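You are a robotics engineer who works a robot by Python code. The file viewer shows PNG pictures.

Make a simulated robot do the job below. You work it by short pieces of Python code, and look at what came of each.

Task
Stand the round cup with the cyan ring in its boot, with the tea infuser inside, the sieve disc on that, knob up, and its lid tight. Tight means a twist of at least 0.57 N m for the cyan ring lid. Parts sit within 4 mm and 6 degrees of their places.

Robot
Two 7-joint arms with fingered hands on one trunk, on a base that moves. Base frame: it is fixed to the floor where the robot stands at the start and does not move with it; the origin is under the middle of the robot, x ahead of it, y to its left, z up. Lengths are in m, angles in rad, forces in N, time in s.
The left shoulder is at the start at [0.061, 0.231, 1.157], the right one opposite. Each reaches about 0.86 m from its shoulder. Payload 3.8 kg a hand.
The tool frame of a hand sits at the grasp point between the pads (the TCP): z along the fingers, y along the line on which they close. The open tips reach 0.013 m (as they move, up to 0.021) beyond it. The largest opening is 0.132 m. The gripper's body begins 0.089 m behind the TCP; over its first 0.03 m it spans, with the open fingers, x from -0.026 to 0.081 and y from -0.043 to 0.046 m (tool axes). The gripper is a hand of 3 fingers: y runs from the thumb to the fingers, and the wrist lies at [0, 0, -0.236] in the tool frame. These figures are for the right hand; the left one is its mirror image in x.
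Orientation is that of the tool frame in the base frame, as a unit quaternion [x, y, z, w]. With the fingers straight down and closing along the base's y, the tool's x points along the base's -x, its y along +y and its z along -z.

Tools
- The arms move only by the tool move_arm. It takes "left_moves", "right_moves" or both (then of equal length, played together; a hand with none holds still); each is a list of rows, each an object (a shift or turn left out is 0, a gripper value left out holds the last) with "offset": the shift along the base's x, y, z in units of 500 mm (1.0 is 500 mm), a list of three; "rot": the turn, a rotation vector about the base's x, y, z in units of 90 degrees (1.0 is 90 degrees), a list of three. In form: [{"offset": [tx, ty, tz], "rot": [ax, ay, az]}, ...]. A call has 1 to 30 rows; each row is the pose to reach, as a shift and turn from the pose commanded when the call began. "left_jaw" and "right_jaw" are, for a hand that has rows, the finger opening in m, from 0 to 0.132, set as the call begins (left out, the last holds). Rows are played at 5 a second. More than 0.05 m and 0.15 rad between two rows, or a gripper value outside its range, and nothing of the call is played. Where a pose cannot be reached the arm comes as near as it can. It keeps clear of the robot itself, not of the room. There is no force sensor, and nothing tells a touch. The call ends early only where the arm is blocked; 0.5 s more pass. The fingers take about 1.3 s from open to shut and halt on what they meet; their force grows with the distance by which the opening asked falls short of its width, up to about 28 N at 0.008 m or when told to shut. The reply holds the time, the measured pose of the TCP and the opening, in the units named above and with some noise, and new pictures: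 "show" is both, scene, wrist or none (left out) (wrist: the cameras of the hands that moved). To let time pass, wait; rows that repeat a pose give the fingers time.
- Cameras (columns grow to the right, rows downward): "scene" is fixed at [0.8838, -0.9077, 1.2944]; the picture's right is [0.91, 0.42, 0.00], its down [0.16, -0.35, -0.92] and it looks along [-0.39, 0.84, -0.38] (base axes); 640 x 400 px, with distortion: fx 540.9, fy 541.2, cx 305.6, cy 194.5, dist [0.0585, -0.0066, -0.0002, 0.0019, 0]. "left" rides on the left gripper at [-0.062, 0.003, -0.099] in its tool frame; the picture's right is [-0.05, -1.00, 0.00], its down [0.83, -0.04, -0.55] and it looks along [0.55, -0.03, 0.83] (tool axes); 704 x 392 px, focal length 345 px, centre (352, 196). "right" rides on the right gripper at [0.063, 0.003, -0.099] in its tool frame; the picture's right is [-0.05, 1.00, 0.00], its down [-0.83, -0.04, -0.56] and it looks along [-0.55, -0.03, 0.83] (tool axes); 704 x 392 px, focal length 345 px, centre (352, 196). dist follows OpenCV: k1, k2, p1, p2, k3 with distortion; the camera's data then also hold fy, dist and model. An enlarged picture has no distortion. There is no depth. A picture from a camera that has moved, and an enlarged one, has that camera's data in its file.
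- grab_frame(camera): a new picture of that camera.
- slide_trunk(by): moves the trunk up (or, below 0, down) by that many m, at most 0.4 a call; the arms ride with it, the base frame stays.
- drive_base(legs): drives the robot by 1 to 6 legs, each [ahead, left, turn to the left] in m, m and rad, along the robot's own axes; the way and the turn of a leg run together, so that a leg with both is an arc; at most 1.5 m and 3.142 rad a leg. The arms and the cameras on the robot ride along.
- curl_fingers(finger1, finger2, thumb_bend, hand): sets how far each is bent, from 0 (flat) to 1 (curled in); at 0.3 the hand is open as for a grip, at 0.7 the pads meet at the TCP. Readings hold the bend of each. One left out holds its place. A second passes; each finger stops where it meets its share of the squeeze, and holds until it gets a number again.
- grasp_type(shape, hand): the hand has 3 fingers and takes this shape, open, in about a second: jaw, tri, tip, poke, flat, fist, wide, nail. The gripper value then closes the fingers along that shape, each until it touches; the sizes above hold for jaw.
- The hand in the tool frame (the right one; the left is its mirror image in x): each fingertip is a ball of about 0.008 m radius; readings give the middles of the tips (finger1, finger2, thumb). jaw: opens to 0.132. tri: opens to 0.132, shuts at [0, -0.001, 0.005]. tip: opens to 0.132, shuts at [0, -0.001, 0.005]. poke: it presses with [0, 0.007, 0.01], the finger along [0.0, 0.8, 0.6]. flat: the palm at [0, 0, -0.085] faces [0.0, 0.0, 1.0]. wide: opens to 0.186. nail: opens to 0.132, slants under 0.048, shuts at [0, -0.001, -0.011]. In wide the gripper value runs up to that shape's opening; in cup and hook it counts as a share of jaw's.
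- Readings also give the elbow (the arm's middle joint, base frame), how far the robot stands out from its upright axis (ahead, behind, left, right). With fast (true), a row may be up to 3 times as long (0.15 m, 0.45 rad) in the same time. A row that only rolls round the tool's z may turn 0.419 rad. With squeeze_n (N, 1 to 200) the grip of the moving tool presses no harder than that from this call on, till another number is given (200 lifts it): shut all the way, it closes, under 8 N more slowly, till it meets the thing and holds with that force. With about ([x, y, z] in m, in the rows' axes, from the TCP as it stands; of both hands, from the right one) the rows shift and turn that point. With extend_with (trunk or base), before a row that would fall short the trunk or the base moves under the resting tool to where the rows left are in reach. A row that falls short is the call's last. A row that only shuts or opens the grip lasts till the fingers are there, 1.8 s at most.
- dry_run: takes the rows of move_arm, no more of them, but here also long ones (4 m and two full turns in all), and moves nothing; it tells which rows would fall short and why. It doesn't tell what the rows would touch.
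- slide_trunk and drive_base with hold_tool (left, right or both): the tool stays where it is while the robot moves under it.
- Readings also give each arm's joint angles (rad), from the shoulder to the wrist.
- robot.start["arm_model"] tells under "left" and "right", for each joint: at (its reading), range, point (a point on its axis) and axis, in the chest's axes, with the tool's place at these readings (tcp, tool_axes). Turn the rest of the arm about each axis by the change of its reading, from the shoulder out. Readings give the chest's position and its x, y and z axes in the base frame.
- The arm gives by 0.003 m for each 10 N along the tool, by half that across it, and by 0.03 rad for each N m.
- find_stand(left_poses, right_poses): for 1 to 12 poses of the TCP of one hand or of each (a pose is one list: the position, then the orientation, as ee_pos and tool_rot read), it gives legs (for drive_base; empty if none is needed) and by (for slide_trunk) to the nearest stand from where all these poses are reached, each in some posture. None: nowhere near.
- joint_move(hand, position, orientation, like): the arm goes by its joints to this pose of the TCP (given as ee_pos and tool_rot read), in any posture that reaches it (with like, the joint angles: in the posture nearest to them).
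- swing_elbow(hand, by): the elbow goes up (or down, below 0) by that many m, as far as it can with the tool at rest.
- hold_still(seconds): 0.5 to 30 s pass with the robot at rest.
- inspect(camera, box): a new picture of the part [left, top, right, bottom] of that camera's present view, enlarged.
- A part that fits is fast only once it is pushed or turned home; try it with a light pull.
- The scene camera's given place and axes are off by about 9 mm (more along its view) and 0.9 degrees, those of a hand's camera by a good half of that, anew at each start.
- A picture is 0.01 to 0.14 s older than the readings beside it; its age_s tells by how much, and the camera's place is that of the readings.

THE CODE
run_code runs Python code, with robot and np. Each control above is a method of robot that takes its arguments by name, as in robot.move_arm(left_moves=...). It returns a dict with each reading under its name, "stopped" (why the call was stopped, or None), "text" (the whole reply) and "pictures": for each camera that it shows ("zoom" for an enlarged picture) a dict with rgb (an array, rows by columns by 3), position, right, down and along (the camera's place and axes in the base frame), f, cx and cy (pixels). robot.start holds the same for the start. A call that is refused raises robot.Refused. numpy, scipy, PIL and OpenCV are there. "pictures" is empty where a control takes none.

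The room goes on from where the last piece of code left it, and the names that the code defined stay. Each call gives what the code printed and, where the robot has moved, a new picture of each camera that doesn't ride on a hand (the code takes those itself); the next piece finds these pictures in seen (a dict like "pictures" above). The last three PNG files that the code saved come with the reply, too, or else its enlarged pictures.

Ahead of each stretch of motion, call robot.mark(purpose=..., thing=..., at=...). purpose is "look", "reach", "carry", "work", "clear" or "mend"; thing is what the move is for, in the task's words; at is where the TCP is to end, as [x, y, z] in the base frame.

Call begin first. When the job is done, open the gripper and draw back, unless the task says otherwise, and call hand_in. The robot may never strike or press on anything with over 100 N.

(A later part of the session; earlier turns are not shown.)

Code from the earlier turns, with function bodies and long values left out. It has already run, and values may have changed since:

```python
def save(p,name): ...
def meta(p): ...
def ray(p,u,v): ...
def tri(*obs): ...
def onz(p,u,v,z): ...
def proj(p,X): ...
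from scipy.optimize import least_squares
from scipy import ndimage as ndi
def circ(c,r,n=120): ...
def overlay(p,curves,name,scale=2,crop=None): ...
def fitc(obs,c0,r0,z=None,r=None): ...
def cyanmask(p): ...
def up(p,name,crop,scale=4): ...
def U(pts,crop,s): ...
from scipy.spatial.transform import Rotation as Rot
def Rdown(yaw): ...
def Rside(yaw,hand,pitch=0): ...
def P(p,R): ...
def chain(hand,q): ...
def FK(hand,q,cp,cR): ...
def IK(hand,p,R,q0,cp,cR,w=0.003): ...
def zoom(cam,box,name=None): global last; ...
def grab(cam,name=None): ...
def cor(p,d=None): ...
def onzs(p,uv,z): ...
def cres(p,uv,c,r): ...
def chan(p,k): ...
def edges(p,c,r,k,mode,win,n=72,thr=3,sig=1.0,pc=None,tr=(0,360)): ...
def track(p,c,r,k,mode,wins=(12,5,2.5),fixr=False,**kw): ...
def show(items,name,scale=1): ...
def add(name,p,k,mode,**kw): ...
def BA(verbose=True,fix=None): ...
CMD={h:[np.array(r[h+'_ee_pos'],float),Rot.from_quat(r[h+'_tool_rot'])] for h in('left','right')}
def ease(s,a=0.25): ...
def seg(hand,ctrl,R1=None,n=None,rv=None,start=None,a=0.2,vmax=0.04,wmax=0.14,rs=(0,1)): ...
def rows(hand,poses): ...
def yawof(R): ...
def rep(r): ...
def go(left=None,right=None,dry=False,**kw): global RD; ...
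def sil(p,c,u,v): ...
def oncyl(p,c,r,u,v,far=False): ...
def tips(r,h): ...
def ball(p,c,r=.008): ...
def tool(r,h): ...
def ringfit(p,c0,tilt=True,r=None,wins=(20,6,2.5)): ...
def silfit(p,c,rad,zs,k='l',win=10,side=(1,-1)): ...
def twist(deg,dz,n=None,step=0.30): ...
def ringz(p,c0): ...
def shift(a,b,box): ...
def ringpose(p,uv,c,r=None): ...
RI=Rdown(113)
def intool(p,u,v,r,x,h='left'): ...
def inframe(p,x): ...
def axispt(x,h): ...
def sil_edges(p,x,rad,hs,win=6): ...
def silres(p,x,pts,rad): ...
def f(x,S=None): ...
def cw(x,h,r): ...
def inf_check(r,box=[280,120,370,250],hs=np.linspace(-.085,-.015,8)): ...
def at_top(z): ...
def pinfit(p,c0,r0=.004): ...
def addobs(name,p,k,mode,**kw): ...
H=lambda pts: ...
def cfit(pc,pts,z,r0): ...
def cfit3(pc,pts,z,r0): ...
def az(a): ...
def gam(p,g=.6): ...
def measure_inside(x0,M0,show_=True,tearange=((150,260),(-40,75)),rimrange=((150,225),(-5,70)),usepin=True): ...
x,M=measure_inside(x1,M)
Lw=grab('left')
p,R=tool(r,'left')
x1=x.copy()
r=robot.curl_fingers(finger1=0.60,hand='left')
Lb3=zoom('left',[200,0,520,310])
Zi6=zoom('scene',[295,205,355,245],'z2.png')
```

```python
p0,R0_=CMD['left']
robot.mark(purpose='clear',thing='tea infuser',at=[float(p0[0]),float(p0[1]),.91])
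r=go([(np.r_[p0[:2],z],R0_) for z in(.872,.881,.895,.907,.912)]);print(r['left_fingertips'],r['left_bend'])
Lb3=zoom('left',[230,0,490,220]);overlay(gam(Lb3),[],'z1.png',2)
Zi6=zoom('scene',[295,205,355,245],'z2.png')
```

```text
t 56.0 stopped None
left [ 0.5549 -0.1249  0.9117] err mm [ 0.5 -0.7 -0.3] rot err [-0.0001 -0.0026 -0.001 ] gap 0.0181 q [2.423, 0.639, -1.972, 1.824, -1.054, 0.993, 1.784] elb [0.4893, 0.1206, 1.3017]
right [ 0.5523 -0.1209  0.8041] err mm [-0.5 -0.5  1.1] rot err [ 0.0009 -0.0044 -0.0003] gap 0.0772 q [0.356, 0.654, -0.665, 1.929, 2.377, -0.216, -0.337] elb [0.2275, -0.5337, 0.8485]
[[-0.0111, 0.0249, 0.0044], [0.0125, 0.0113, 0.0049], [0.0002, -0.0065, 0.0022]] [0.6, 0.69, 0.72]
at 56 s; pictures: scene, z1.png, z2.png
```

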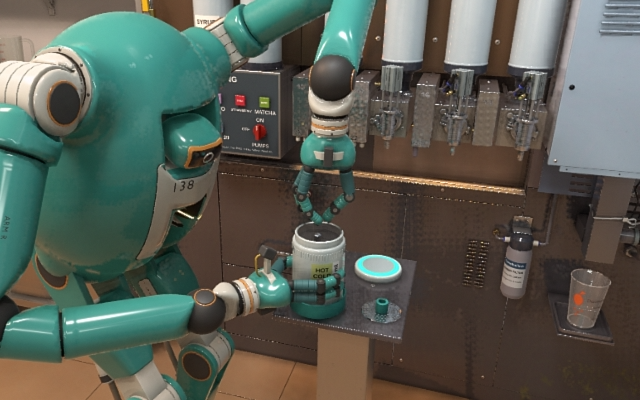

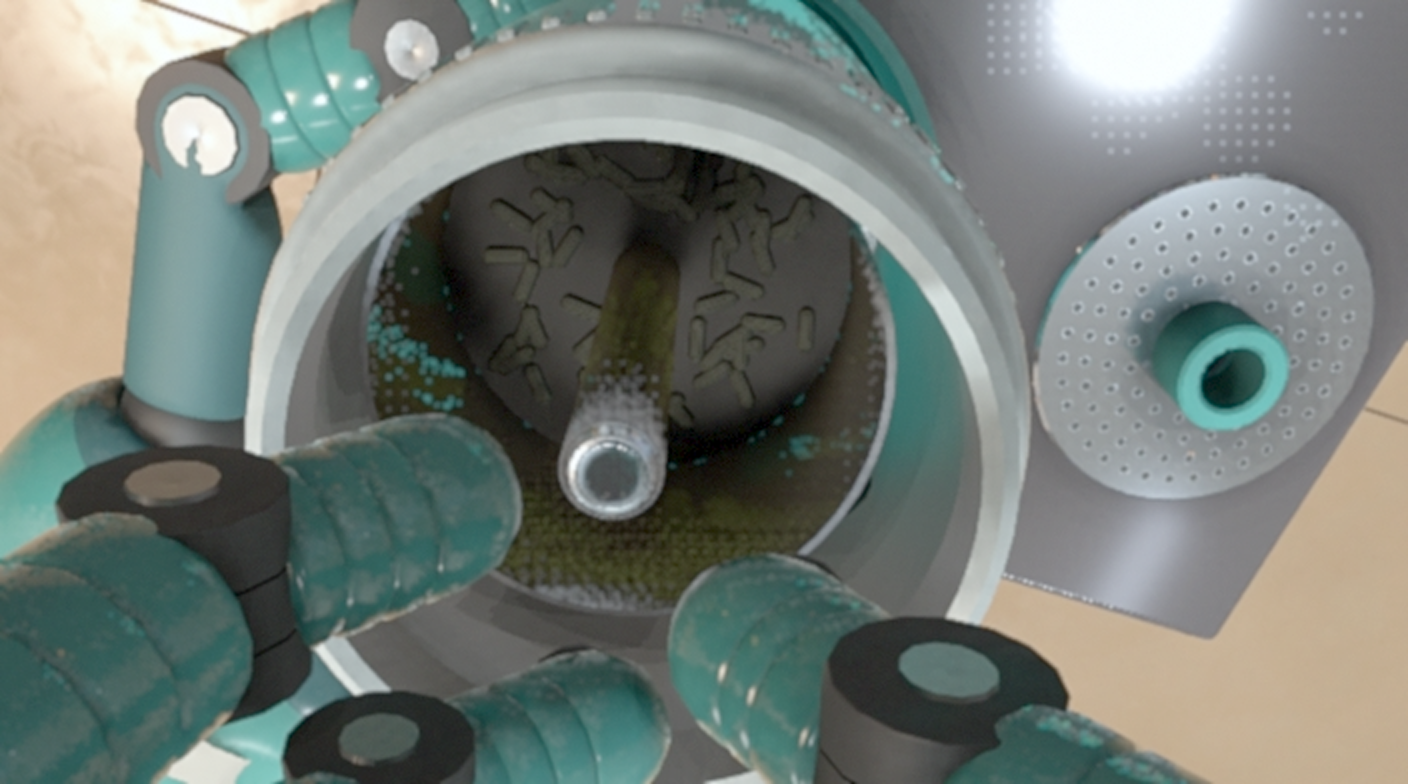

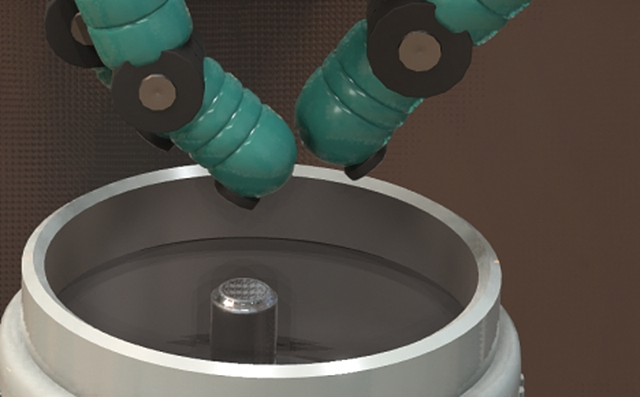

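```python
La=gam(Lb3);M0=np.array([.5468,-.129,.8812])
ptsL=H([(288,420),(325,290),(420,192),(520,153),(620,141),(740,160),(850,220),(930,310),(975,430),(972,540),(950,610)])
ptsS=[(45,272),(260,177),(478,275),(270,365),(120,338),(400,340),(130,196),(400,200)]
uvS=edges(Zi6,np.array([.5466,-.1295,.8815]),.0426,'l','fall',6,thr=3)
s=least_squares(lambda x:np.r_[cres(cor(La),ptsL,x-[0,0,.0012],.0384)*.16/.0003,cres(cor(Zi6),uvS,x,.0427)*.95/.0006],M0,x_scale=1e-3,loss='soft_l1');M=s.x;print('mouth',M,s.fun[:11].round(1),np.median(np.abs(s.fun)))
pn,e=tri((cor(La),306,236.5),(cor(Zi6),244.5,290));print('pin',pn,e,'rel',(pn-M)*1e3,'az23',(pn-M)@az(23)*1e3,'az113',(pn-M)@az(113)*1e3)
B=cfit3(cor(La),H([(362,340),(375,255),(405,208),(880,270),(897,370),(880,460),(840,520),(620,616),(530,597)]),.843,.036);print('rim',B,(B-M)*1e3)
```

```text
mouth [ 0.5473 -0.1297  0.8815] [ 0.8 -2.5 -2.8 -0.1  0.7  0.2  0.2  0.1 -0.7 -1.5 -2.9] 0.23373786561599608
pin [ 0.544  -0.1285  0.8755] [0.0003, 0.0003] rel [-3.311   1.1325 -6.0532] az23 -2.605321961835488 az113 2.3361667618481152
rim [ 0.5444 -0.1286  0.845 ] [ -2.899    1.0265 -36.4721]
at 56 s; pictures: none, as the robot has not moved
```

```python
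pn=np.array([.5438,-.1286,.8755]);pt_t=np.array([-.006,-.0005,0])
g2=pn-RI.apply(pt_t)+[0,.0008,0];g2[2]=.8745
robot.mark(purpose='mend',thing='tea infuser',at=[float(a) for a in g2])
r=robot.curl_fingers(finger1=0.655,finger2=0.70,thumb_bend=0.645,hand='left');print(r['left_fingertips'],r['left_bend'])
r=go(seg('left',[g2+[0,0,.02],g2],RI,n=5,a=.35),squeeze_n=10);print(r['left_fingertips'],r['left_bend'])
Lb3=zoom('left',[200,0,520,310]);overlay(gam(Lb3),[],'z1.png',2,crop=(110,0,560,392))
Zi6=zoom('scene',[295,205,355,245],'z2.png')
p,R=tool(r,'left');print('pin in tool',R.inv().apply(pn-p))
```

```text
[[-0.0125, 0.0158, 0.0048], [0.0115, 0.008, 0.0047], [-0.0001, -0.0187, 0.0046]] [0.65, 0.7, 0.64]
t 58.4 stopped None
left [ 0.5445 -0.1353  0.8769] err mm [-1.2 -1.8  2.4] rot err [-0.005   0.0033  0.0017] gap 0.02 q [2.398, 0.564, -2.028, 1.841, -1.119, 0.885, 1.864] elb [0.4959, 0.1035, 1.2914]
right [ 0.5519 -0.1209  0.804 ] err mm [-0.9 -0.5  1. ] rot err [-0.0019 -0.0109  0.0004] gap 0.0772 q [0.351, 0.648, -0.661, 1.92, 2.377, -0.227, -0.344] elb [0.2259, -0.5319, 0.8512]
[[-0.0121, 0.0141, 0.0049], [0.0115, 0.008, 0.0047], [-0.0001, -0.0187, 0.0046]] [0.67, 0.7, 0.64]
pin in tool [-0.0064 -0.002   0.0014]
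at 58 s; pictures: scene, z1.png, z2.png
```

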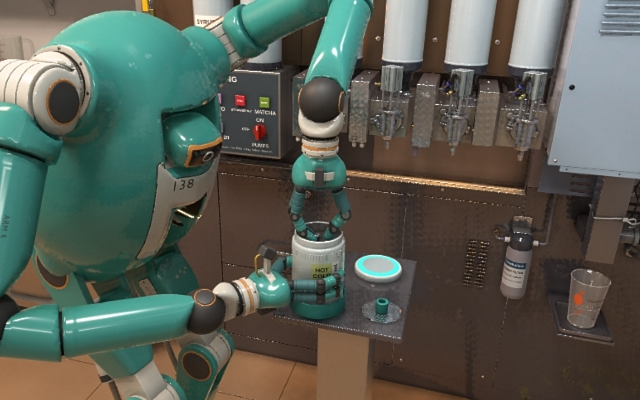

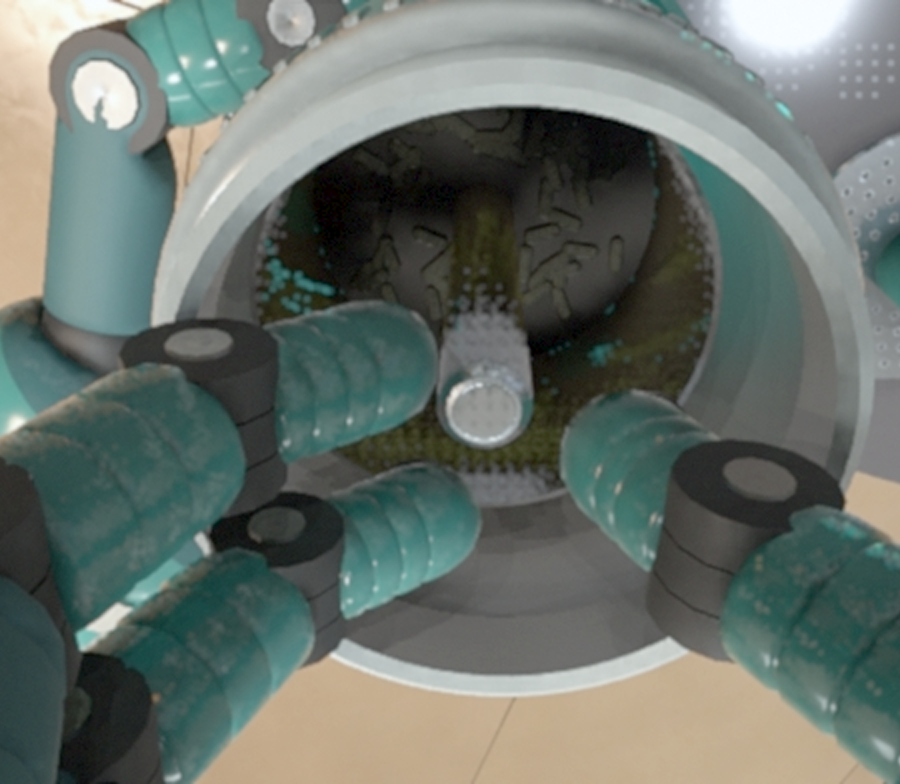

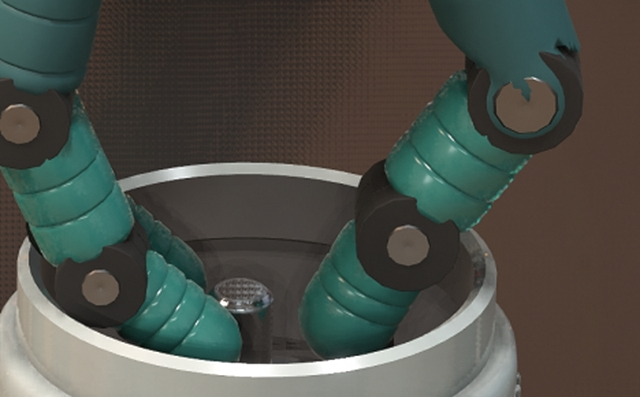

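```python
Lp=zoom('left',[300,120,420,200],'z1.png')
pt,e=tri((cor(Lb3),*U([(483,409)],(110,0),2)[0]),(cor(Zi6),241.5,290));print(pt,e,R.inv().apply(pt-p))
uv,c,rr=track(Lp,pt,.004,'l','rise',thr=3,wins=(8,4,3),n=24);C=cfit3(cor(Lp),uv,.875,.004);print(C,R.inv().apply(C-p),len(uv))
print('by ray at x=-.006',intool(Lb3,*U([(483,409)],(110,0),2)[0],r,-.006))
```

```text
[ 0.5428 -0.1279  0.8749] [0.0, 0.0] [-0.0075 -0.0014  0.002 ]
[ 0.5427 -0.1275  0.8762] [-0.0079 -0.0014  0.0006] 22
by ray at x=-.006 [-0.006  -0.0014  0.0048]
at 58 s; pictures: z1.png
```

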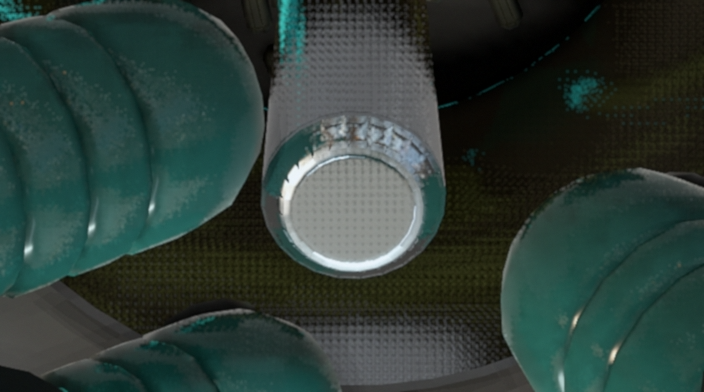

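```python
p0,R0_=CMD['left'];g3=p0+.0016*az(113)+.0012*az(23)+[0,0,-.001]
r=go([(g3,R0_)])
r=robot.curl_fingers(finger1=0.69,finger2=0.70,thumb_bend=0.695,hand='left');RD=r;rep(r);print(r['left_fingertips'],r['left_bend'])
Lb3=zoom('left',[200,0,520,310]);overlay(gam(Lb3),[],'z1.png',2,crop=(110,0,560,392))
Zi6=zoom('scene',[295,205,355,245],'z2.png');Lp=zoom('left',[300,120,420,200],'z3.png')
```

```text
t 58.9 stopped None
left [ 0.5471 -0.1337  0.8754] err mm [ 0.9 -2.1  1.9] rot err [-0.005   0.0033  0.0017] gap 0.0186 q [2.395, 0.564, -2.032, 1.841, -1.126, 0.881, 1.866] elb [0.4965, 0.1029, 1.2904]
right [ 0.5517 -0.1209  0.8041] err mm [-1.1 -0.5  1.1] rot err [-0.0021 -0.0077 -0.0022] gap 0.0772 q [0.351, 0.649, -0.661, 1.922, 2.375, -0.225, -0.344] elb [0.2259, -0.5319, 0.8512]
t 60.2 stopped None
left [ 0.5452 -0.1329  0.8743] err mm [-1.  -1.3  0.8] rot err [-0.0033  0.0022  0.0028] gap 0.0093 q [2.396, 0.562, -2.035, 1.847, -1.129, 0.878, 1.871] elb [0.4965, 0.0994, 1.2885]
right [ 0.5519 -0.1212  0.8041] err mm [-0.9 -0.8  1.1] rot err [-0.0016 -0.0058 -0.0003] gap 0.0771 q [0.351, 0.649, -0.661, 1.922, 2.377, -0.225, -0.342] elb [0.2259, -0.5319, 0.8512]
[[-0.0117, 0.0111, 0.0059], [0.0115, 0.008, 0.0047], [0.0002, -0.0092, 0.004]] [0.67, 0.7, 0.69]
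at 60 s; pictures: scene, z1.png, z2.png, z3.png
```

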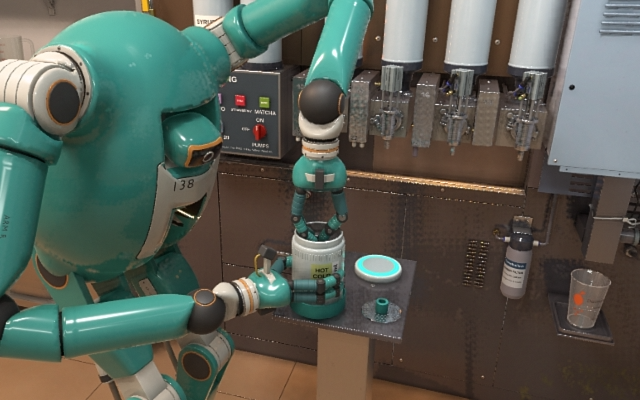

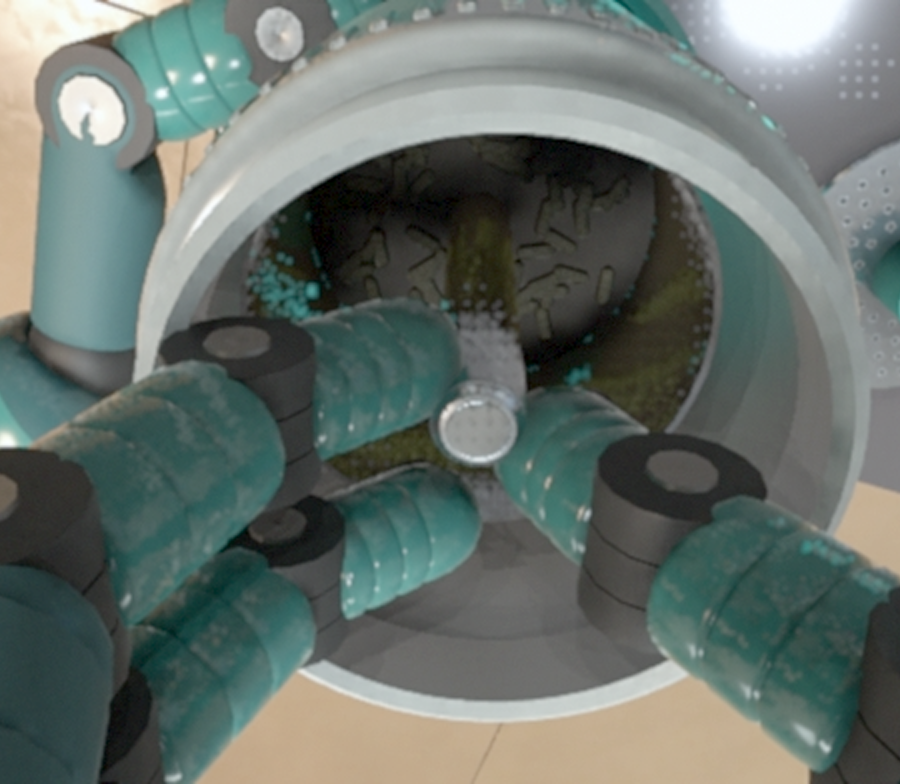

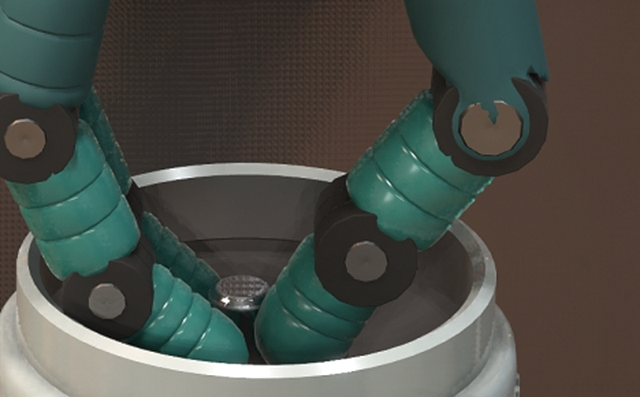

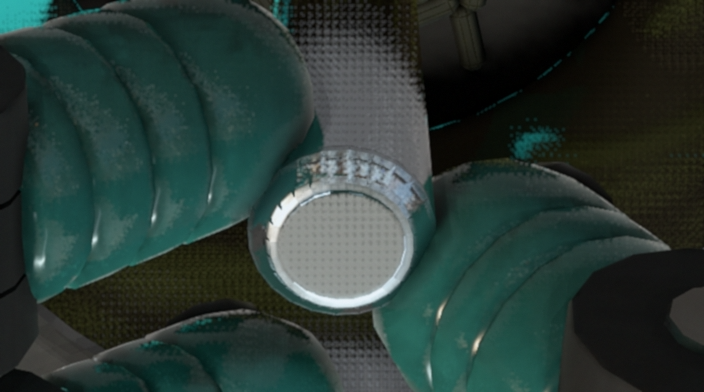

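```python
p0,R0_=CMD['left'];sh=.0028*az(23)-.0020*az(113)
r=go([(p0+[0,0,.003],R0_),(p0+sh+[0,0,.004],R0_)]);print(r['left_fingertips'],r['left_bend'])
def measure2(M0,pn0,teaz=-.0535):
    La=gam(zoom('left',[200,0,520,310]));Lr=gam(zoom('left',[270,20,470,190]),.5);Lp=zoom('left',[300,120,420,200]);Zs=zoom('scene',[295,205,355,245])
    M=M0.copy()
    for w in(5,2.5):
        uvS=edges(Zs,M,.0427,'l','fall',w*1.5,thr=3)
        uvm=np.vstack([e for e in[edges(La,M-[0,0,.0012],.0384,'l','rise',w,thr=1.5,tr=t,n=n) for t,n in(((40,180),30),((265,320),14))] if len(e)])
        s=least_squares(lambda x:np.r_[cres(cor(La),uvm,x-[0,0,.0012],.0384)*.12/.0003,cres(cor(Zs),uvS,x,.0427)*.95/.0004],M,x_scale=1e-3,loss='cauchy');M=s.x
    uv,c,rr=track(Lp,pn0,.0041,'l','rise',thr=3,wins=(30,8,4),n=24,fixr=True)
    s=least_squares(lambda x:cres(cor(Lp),uv,x,.004)*Lp['f'],c,x_scale=1e-3,loss='cauchy');C=s.x
    d=(C-M)*1e3;print('mouth',M,'pin',C,len(uv),'rel az23 %.1f az113 %.1f z %.1f'%(d@az(23),d@az(113),d[2]))
    cvs=[circ(M-[0,0,.0012],.0384),circ(C,.004),circ(C-[0,0,.0312],.036),circ(C-[0,0,.0847],.0349),circ(C-[0,0,.0847],.006)]
    overlay(cor(Lr),cvs,'z1.png',2);overlay(cor(Zs),[circ(M,.0427),circ(C,.004)],'z2.png',2);overlay(cor(Lp),cvs,'z3.png',1)
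    return M,C
M,C=measure2(np.array([.5468,-.1295,.8815]),np.array([.5465,-.1293,.878]))
```

```text
t 61.0 stopped None
left [ 0.5499 -0.1331  0.8774] err mm [ 0.4 -0.8 -0.1] rot err [-0.0022  0.0039  0.0028] gap 0.0098 q [2.396, 0.565, -2.028, 1.833, -1.119, 0.892, 1.855] elb [0.4969, 0.1025, 1.2911]
right [ 0.5525 -0.121   0.8041] err mm [-0.3 -0.6  1.1] rot err [-0.0016 -0.0058 -0.0003] gap 0.0771 q [0.353, 0.649, -0.663, 1.922, 2.379, -0.222, -0.34] elb [0.2267, -0.5333, 0.8522]
[[-0.0122, 0.0131, 0.0072], [0.0115, 0.008, 0.0047], [0.0001, -0.0094, 0.0029]] [0.66, 0.7, 0.69]
mouth [ 0.5473 -0.1294  0.8812] pin [ 0.5435 -0.1283  0.8804] 22 rel az23 -3.1 az113 2.5 z -0.8
at 61 s; pictures: scene, z1.png, z2.png, z3.png
```

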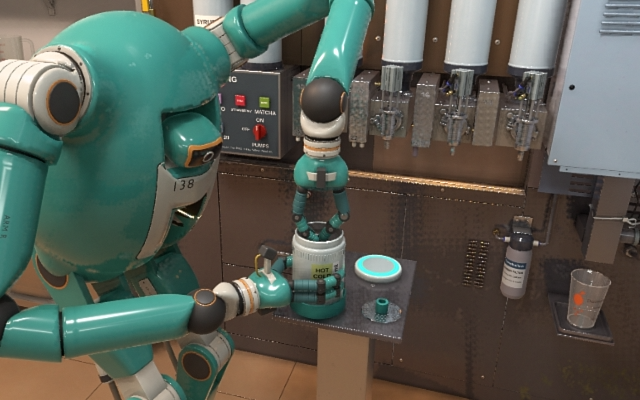

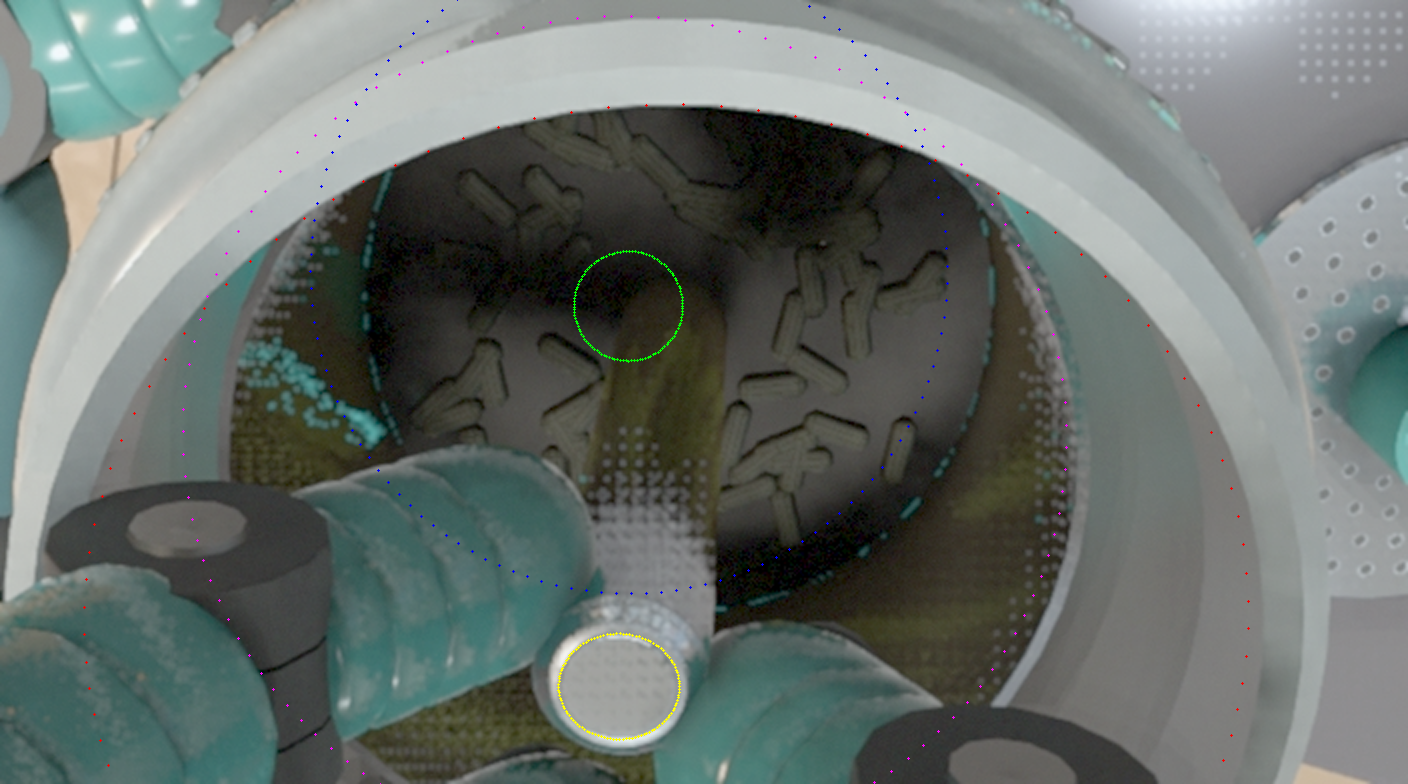

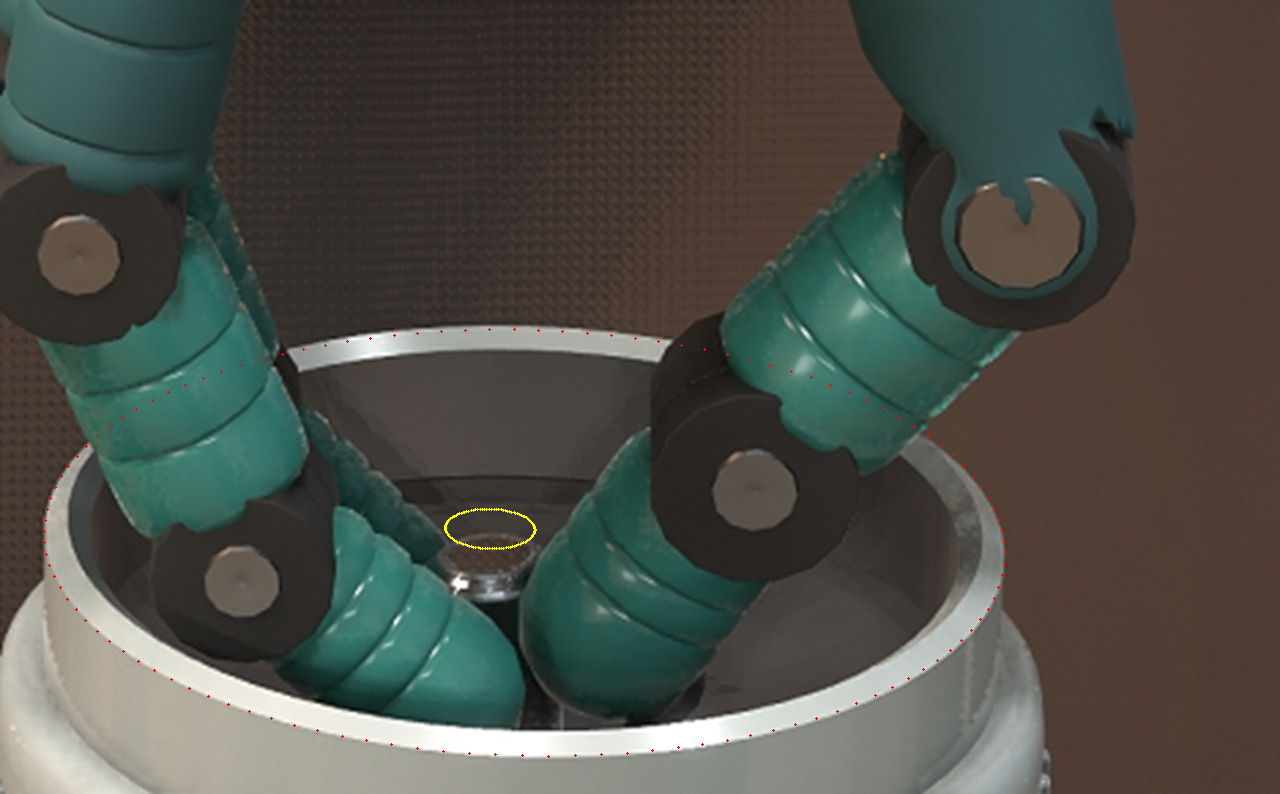

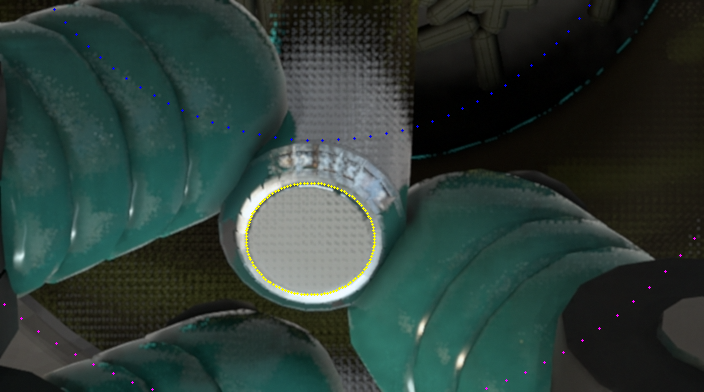

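```python
p0,R0_=CMD['left'];RI8=Rot.from_rotvec(.056*az(113)+.012*az(23))*R0_
r=go(seg('left',[p0+.0015*az(23)],RI8,n=2));print(r['left_fingertips'],r['left_bend'])
def measure3(M0,pn0):
    La=gam(zoom('left',[200,0,520,310]));Lr=gam(zoom('left',[270,20,470,190]),.5);Lp=zoom('left',[300,120,420,200]);Zs=zoom('scene',[295,205,355,245])
    M=M0.copy()
    for w in(5,2.5):
        uvS=edges(Zs,M,.0427,'l','fall',w*1.5,thr=3)
        uvm=np.vstack([e for e in[edges(La,M-[0,0,.0012],.0384,'l','rise',w,thr=1.5,tr=t,n=n) for t,n in(((40,180),30),((265,320),14))] if len(e)])
        s=least_squares(lambda x:np.r_[cres(cor(La),uvm,x-[0,0,.0012],.0384)*.12/.0003,cres(cor(Zs),uvS,x,.0427)*.95/.0004],M,x_scale=1e-3,loss='cauchy');M=s.x
    uv,c,rr=track(Lp,pn0,.004,'l','rise',thr=3,wins=(30,8,4),n=24,fixr=True)
    s=least_squares(lambda x:cres(cor(Lp),uv,x,.0041)*Lp['f'],c,x_scale=1e-3,loss='cauchy');C=s.x
    T=C-[0,0,.0847]
    best=None
    for dx in np.arange(-8,8.1,2):
        for dy in np.arange(-8,8.1,2):
            t=T+[dx*1e-3,dy*1e-3,0];im=ndi.maximum_filter(chan(Lr,'cy'),7);q=proj(cor(Lr),circ(t,.0349,200));ok=(q[:,0]>1)&(q[:,0]<702)&(q[:,1]>1)&(q[:,1]<390)
            g=np.abs(chan(Lr,'l')-ndi.gaussian_filter(chan(Lr,'l'),6)) if best is None else g
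            gm=ndi.maximum_filter(np.clip(chan(Lr,'cy')-ndi.median_filter(chan(Lr,'cy'),15),0,40),7) if best is None else gm
            sc=ndi.map_coordinates(gm,[q[ok,1],q[ok,0]],order=1).sum()
            if best is None or sc>best[0]:best=(sc,t)
    T=best[1]
    for w in(8,4):
        uvt=edges(Lr,T,.0349,'cy','ridge',w,thr=5,n=120,sig=1.3)
        s=least_squares(lambda x:cres(cor(Lr),uvt,np.r_[x,T[2]],.0349)*Lr['f'],T[:2],x_scale=1e-3,loss='cauchy');T=np.r_[s.x,T[2]]
    F=C+(T-C)*.1312/.0847
    for nm,X in(('pin',C),('tea',T),('foot',F)):
        d=(X-M)*1e3;print(nm,'az23 %.1f az113 %.1f z %.1f'%(d@az(23),d@az(113),d[2]))
    cvs=[circ(M-[0,0,.0012],.0384),circ(C,.004),circ(C+(T-C)*.0312/.0847,.036),circ(T,.0349),circ(T,.006)]
    overlay(cor(Lr),cvs,'z1.png',2);overlay(cor(Zs),[circ(M,.0427),circ(C,.004)],'z2.png',1)
    return M,C,F
M,C,F=measure3(M,C+.0015*az(23)-[0,0,.002])
```

```text
t 61.8 stopped None
left [ 0.5514 -0.1333  0.8779] err mm [ 0.5 -1.6  0.4] rot err [-0.0016  0.0048 -0.0011] gap 0.0098 q [2.356, 0.583, -2.0, 1.789, -1.065, 0.932, 1.778] elb [0.5003, 0.1106, 1.282]
right [ 0.5524 -0.1211  0.8041] err mm [-0.4 -0.7  1.1] rot err [ 0.0004 -0.0063  0.0016] gap 0.0771 q [0.353, 0.651, -0.663, 1.922, 2.377, -0.223, -0.34] elb [0.2267, -0.5333, 0.8522]
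[[-0.0122, 0.0131, 0.0072], [0.0115, 0.008, 0.0047], [0.0007, -0.0075, 0.0031]] [0.66, 0.7, 0.69]
pin az23 -0.4 az113 0.7 z -3.5
tea az23 3.4 az113 -1.0 z -88.2
foot az23 5.4 az113 -2.0 z -134.7
at 62 s; pictures: scene, z1.png, z2.png
```

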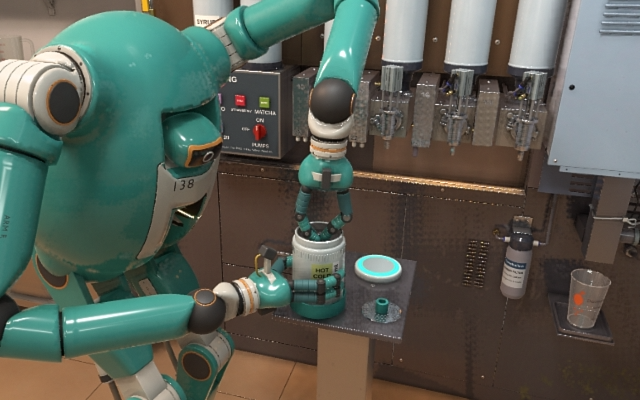

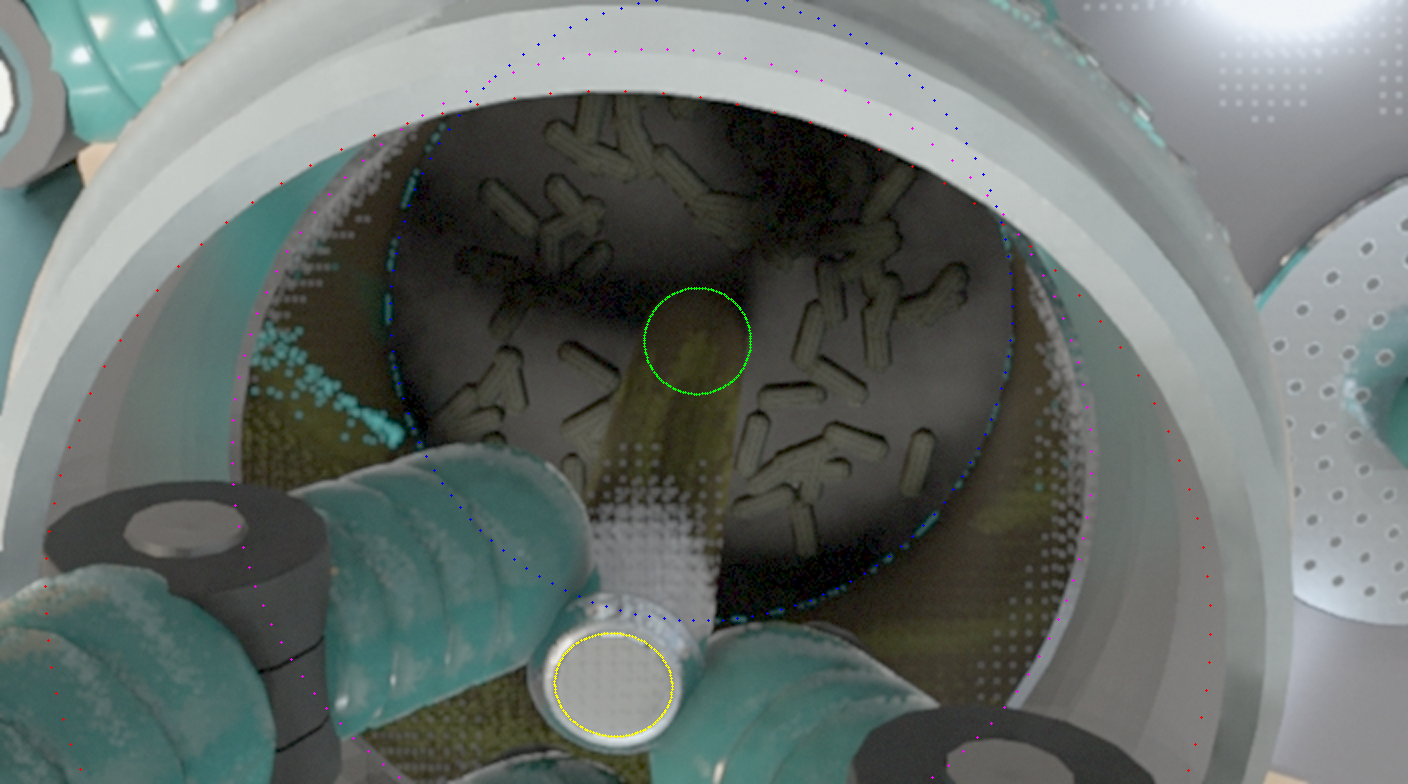

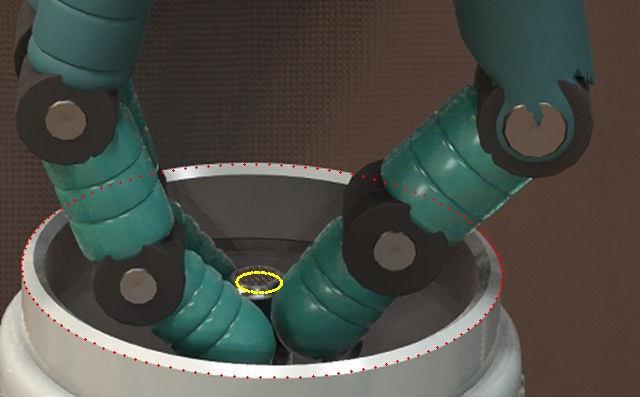

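```python
p0,R0_=CMD['left'];RI9=Rot.from_rotvec(.050*az(113)+.016*az(23))*R0_
r=go(seg('left',[p0-.0012*az(23)],RI9,n=2));print(r['left_fingertips'],r['left_bend'])
M,C,F=measure3(M,C-.0012*az(23))
```

```text
t 62.5 stopped None
left [ 0.5491 -0.1334  0.8774] err mm [-0.7 -1.2 -0.1] rot err [ 0.0008 -0.0003 -0.0007] gap 0.0097 q [2.327, 0.586, -1.977, 1.751, -1.018, 0.972, 1.724] elb [0.5067, 0.1136, 1.2727]
right [ 0.5524 -0.121   0.8041] err mm [-0.4 -0.6  1.1] rot err [-0.001  -0.0039  0.0016] gap 0.0771 q [0.353, 0.649, -0.663, 1.922, 2.377, -0.223, -0.34] elb [0.2267, -0.5333, 0.8522]
[[-0.0122, 0.0131, 0.0072], [0.0115, 0.008, 0.0047], [0.0007, -0.0075, 0.0031]] [0.66, 0.7, 0.69]
pin az23 -3.5 az113 1.8 z -3.3
tea az23 1.5 az113 -1.4 z -88.0
foot az23 4.2 az113 -3.2 z -134.5
at 63 s; pictures: scene, z1.png, z2.png
```

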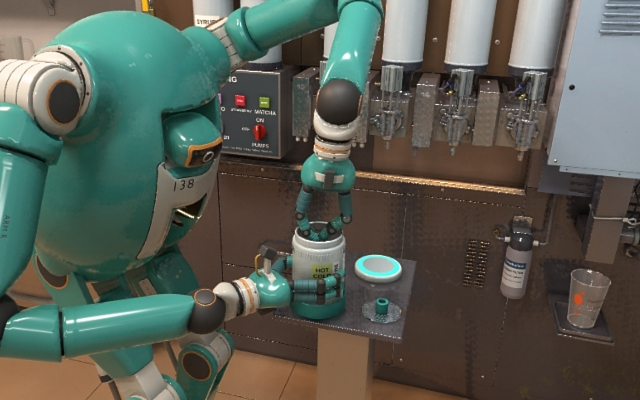

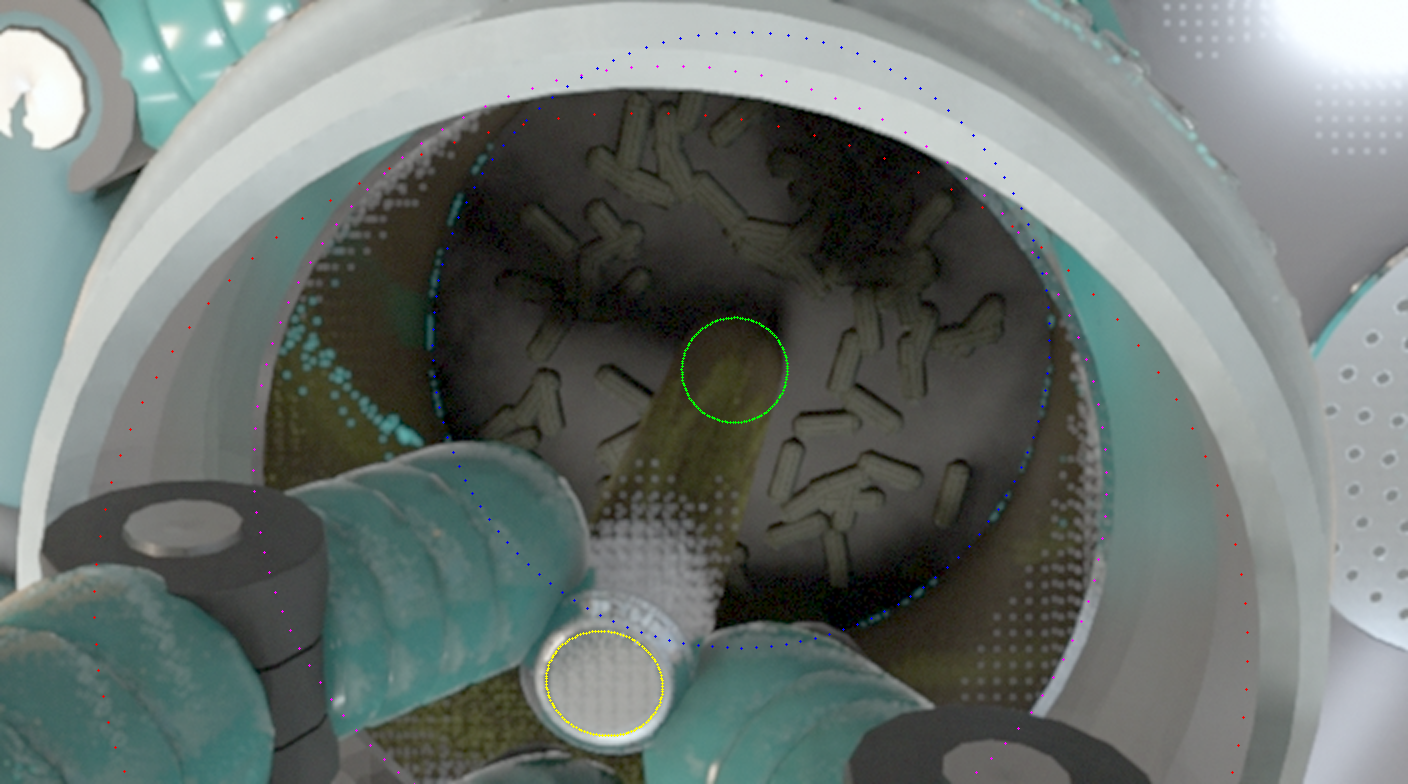

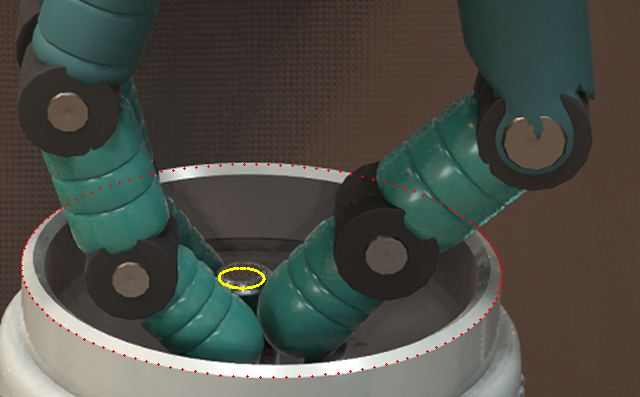

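```python
p0,R0_=CMD['left']
r=go(seg('left',[p0+.001*az(23)+[0,0,.0045]],n=2));print(r['left_fingertips'],r['left_bend'])
M,C,F=measure3(M+.0012*az(113),C+.001*az(23)+[0,0,.0045])
```

```text
t 63.2 stopped None
left [ 0.5504 -0.1337  0.8825] err mm [-0.3 -1.9  0.5] rot err [-0.0002 -0.002   0.0005] gap 0.0097 q [2.332, 0.593, -1.974, 1.751, -1.014, 0.981, 1.719] elb [0.5008, 0.1148, 1.2751]
right [ 0.5524 -0.121   0.8041] err mm [-0.4 -0.6  1.1] rot err [-0.0016 -0.0058 -0.0003] gap 0.0771 q [0.353, 0.649, -0.663, 1.922, 2.377, -0.223, -0.34] elb [0.2267, -0.5333, 0.8522]
[[-0.0122, 0.0131, 0.0072], [0.0115, 0.008, 0.0047], [0.0007, -0.0075, 0.0031]] [0.66, 0.7, 0.69]
pin az23 -2.5 az113 0.8 z 1.1
tea az23 1.7 az113 -0.9 z -83.6
foot az23 4.0 az113 -1.9 z -130.1
at 63 s; pictures: scene, z1.png, z2.png
```

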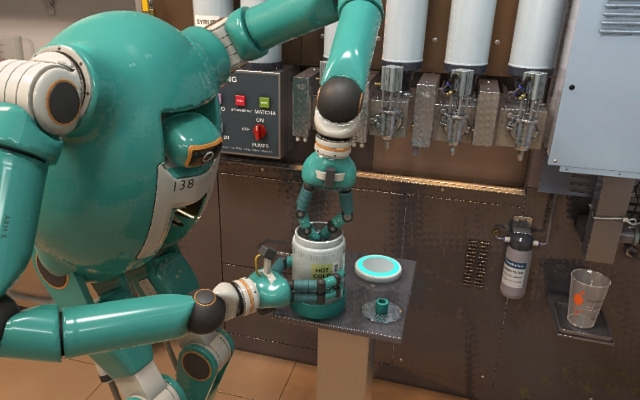

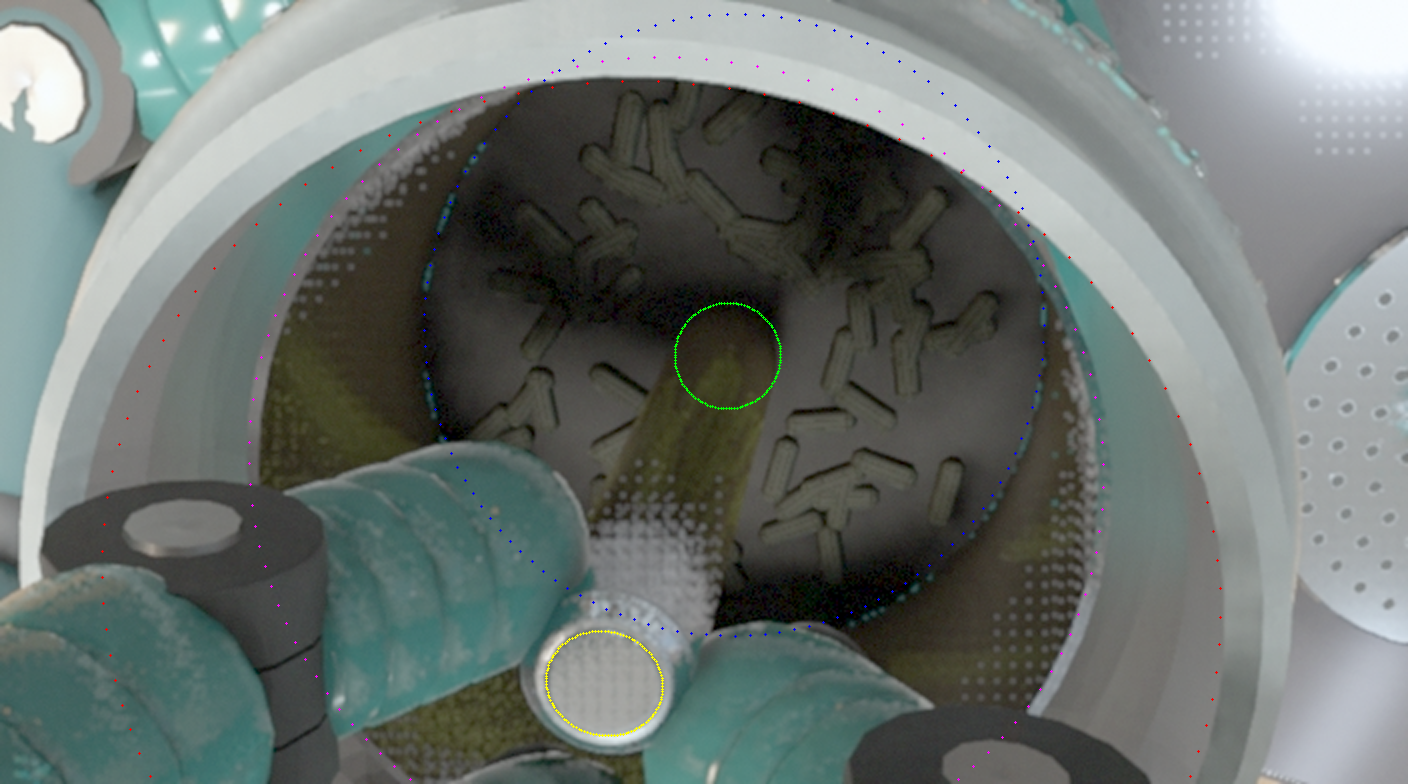

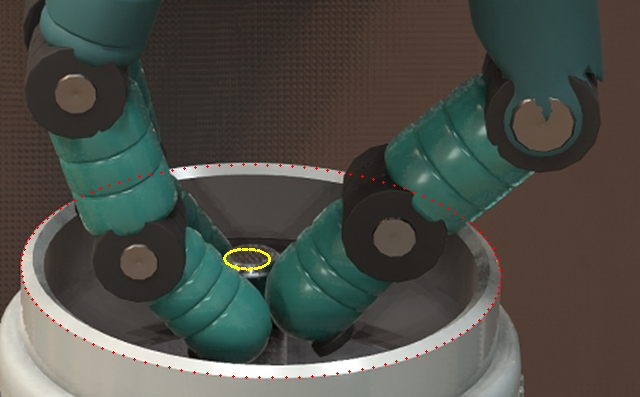

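```python
p0,R0_=CMD['left'];RI10=Rot.from_rotvec(.036*az(113)+.016*az(23))*R0_
r=go(seg('left',[p0+[0,0,-.001]],RI10,n=2));print(r['left_fingertips'],r['left_bend'])
M,C,F=measure3(M,C+[0,0,-.001])
```

```text
t 64.0 stopped None
left [ 0.5501 -0.1337  0.882 ] err mm [-0.6 -1.9  1. ] rot err [0.0007 0.0008 0.0006] gap 0.0097 q [2.307, 0.592, -1.958, 1.714, -0.977, 1.019, 1.677] elb [0.5064, 0.1121, 1.2668]
right [ 0.5523 -0.121   0.8041] err mm [-0.5 -0.6  1.1] rot err [-0.0016 -0.0058 -0.0003] gap 0.0771 q [0.353, 0.649, -0.663, 1.922, 2.377, -0.223, -0.34] elb [0.2267, -0.5333, 0.8522]
[[-0.0118, 0.0138, 0.0068], [0.0115, 0.008, 0.0047], [0.0007, -0.0075, 0.0031]] [0.66, 0.7, 0.69]
pin az23 -2.6 az113 0.8 z -0.8
tea az23 1.1 az113 -1.3 z -85.5
foot az23 3.1 az113 -2.5 z -132.0
at 64 s; pictures: scene, z1.png, z2.png
```

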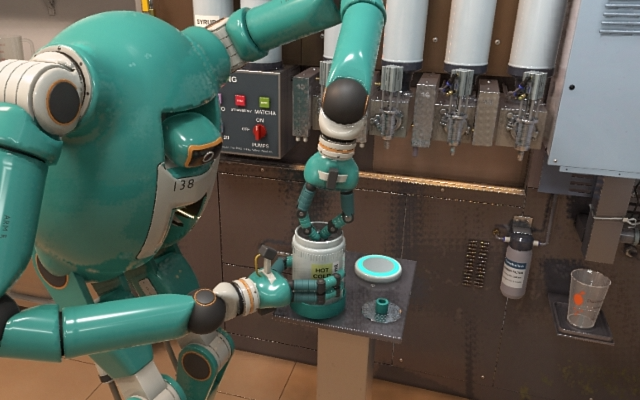

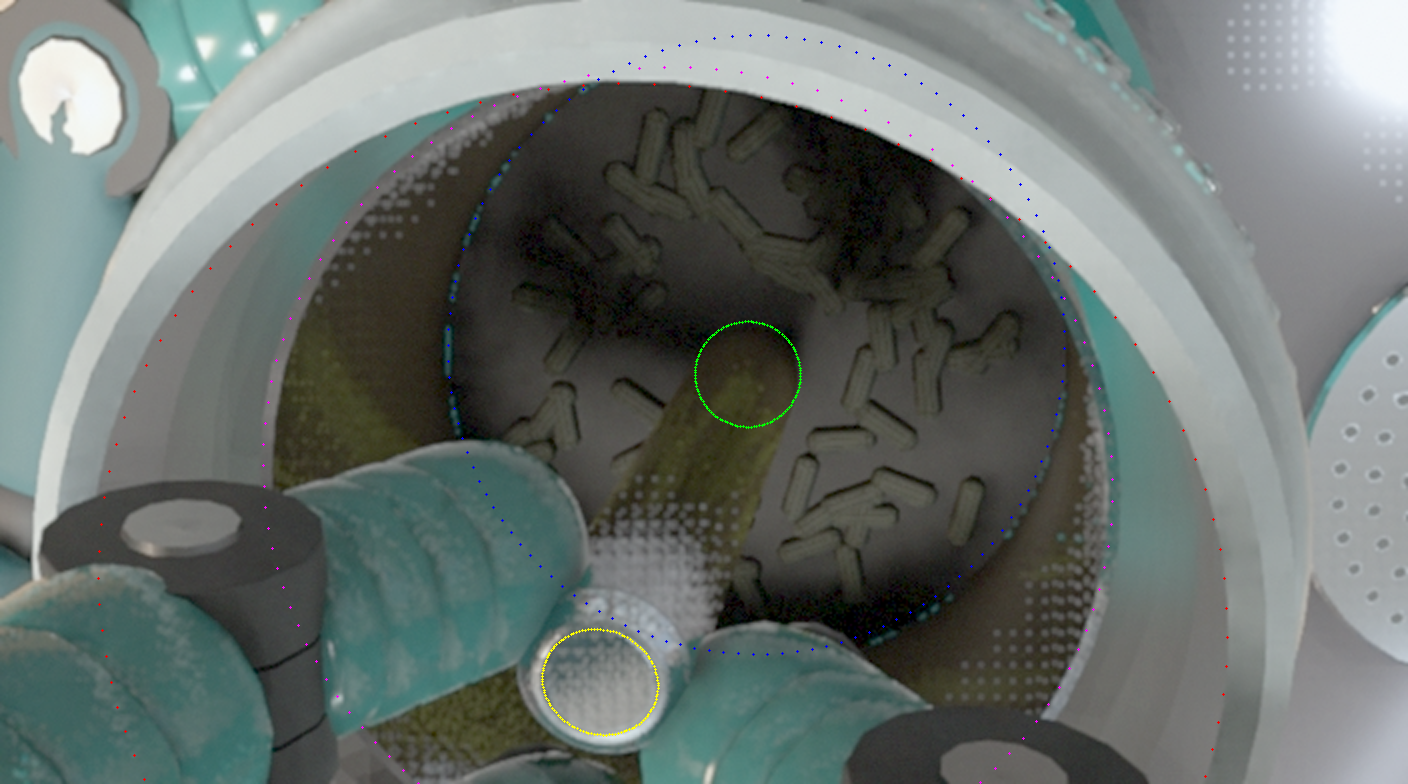

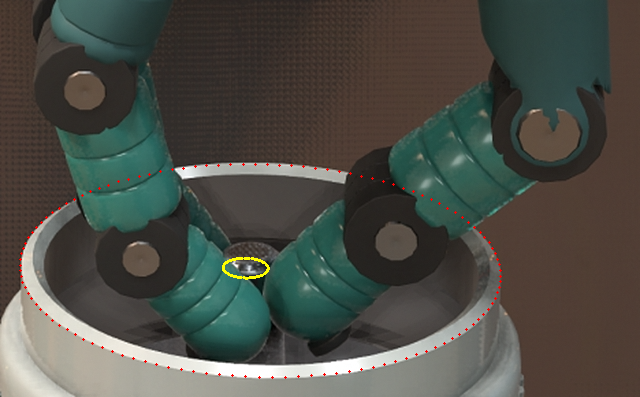

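```python
p0,R0_=CMD['left'];sh=-.0022*az(23)+.0022*az(113)
r=go([(p0+sh,R0_),(p0+sh+[0,0,-.002],R0_)]);print(r['left_fingertips'],r['left_bend'])
M,C,F=measure3(M,C+sh+[0,0,-.001])
```

```text
t 64.7 stopped None
left [ 0.5484 -0.1319  0.8804] err mm [ 0.6 -1.2  1.4] rot err [0.0007 0.0008 0.0006] gap 0.0097 q [2.307, 0.595, -1.962, 1.728, -0.983, 1.009, 1.686] elb [0.5078, 0.1166, 1.2682]
right [ 0.5524 -0.1209  0.8041] err mm [-0.4 -0.5  1.1] rot err [-0.0016 -0.0058 -0.0003] gap 0.0771 q [0.353, 0.649, -0.663, 1.922, 2.377, -0.223, -0.34] elb [0.2267, -0.5333, 0.8522]
[[-0.0118, 0.0138, 0.0068], [0.0115, 0.008, 0.0047], [0.0007, -0.0075, 0.0031]] [0.66, 0.7, 0.69]
pin az23 -3.2 az113 4.0 z -1.1
tea az23 1.0 az113 1.1 z -85.8
foot az23 3.3 az113 -0.5 z -132.3
at 65 s; pictures: scene, z1.png, z2.png
```

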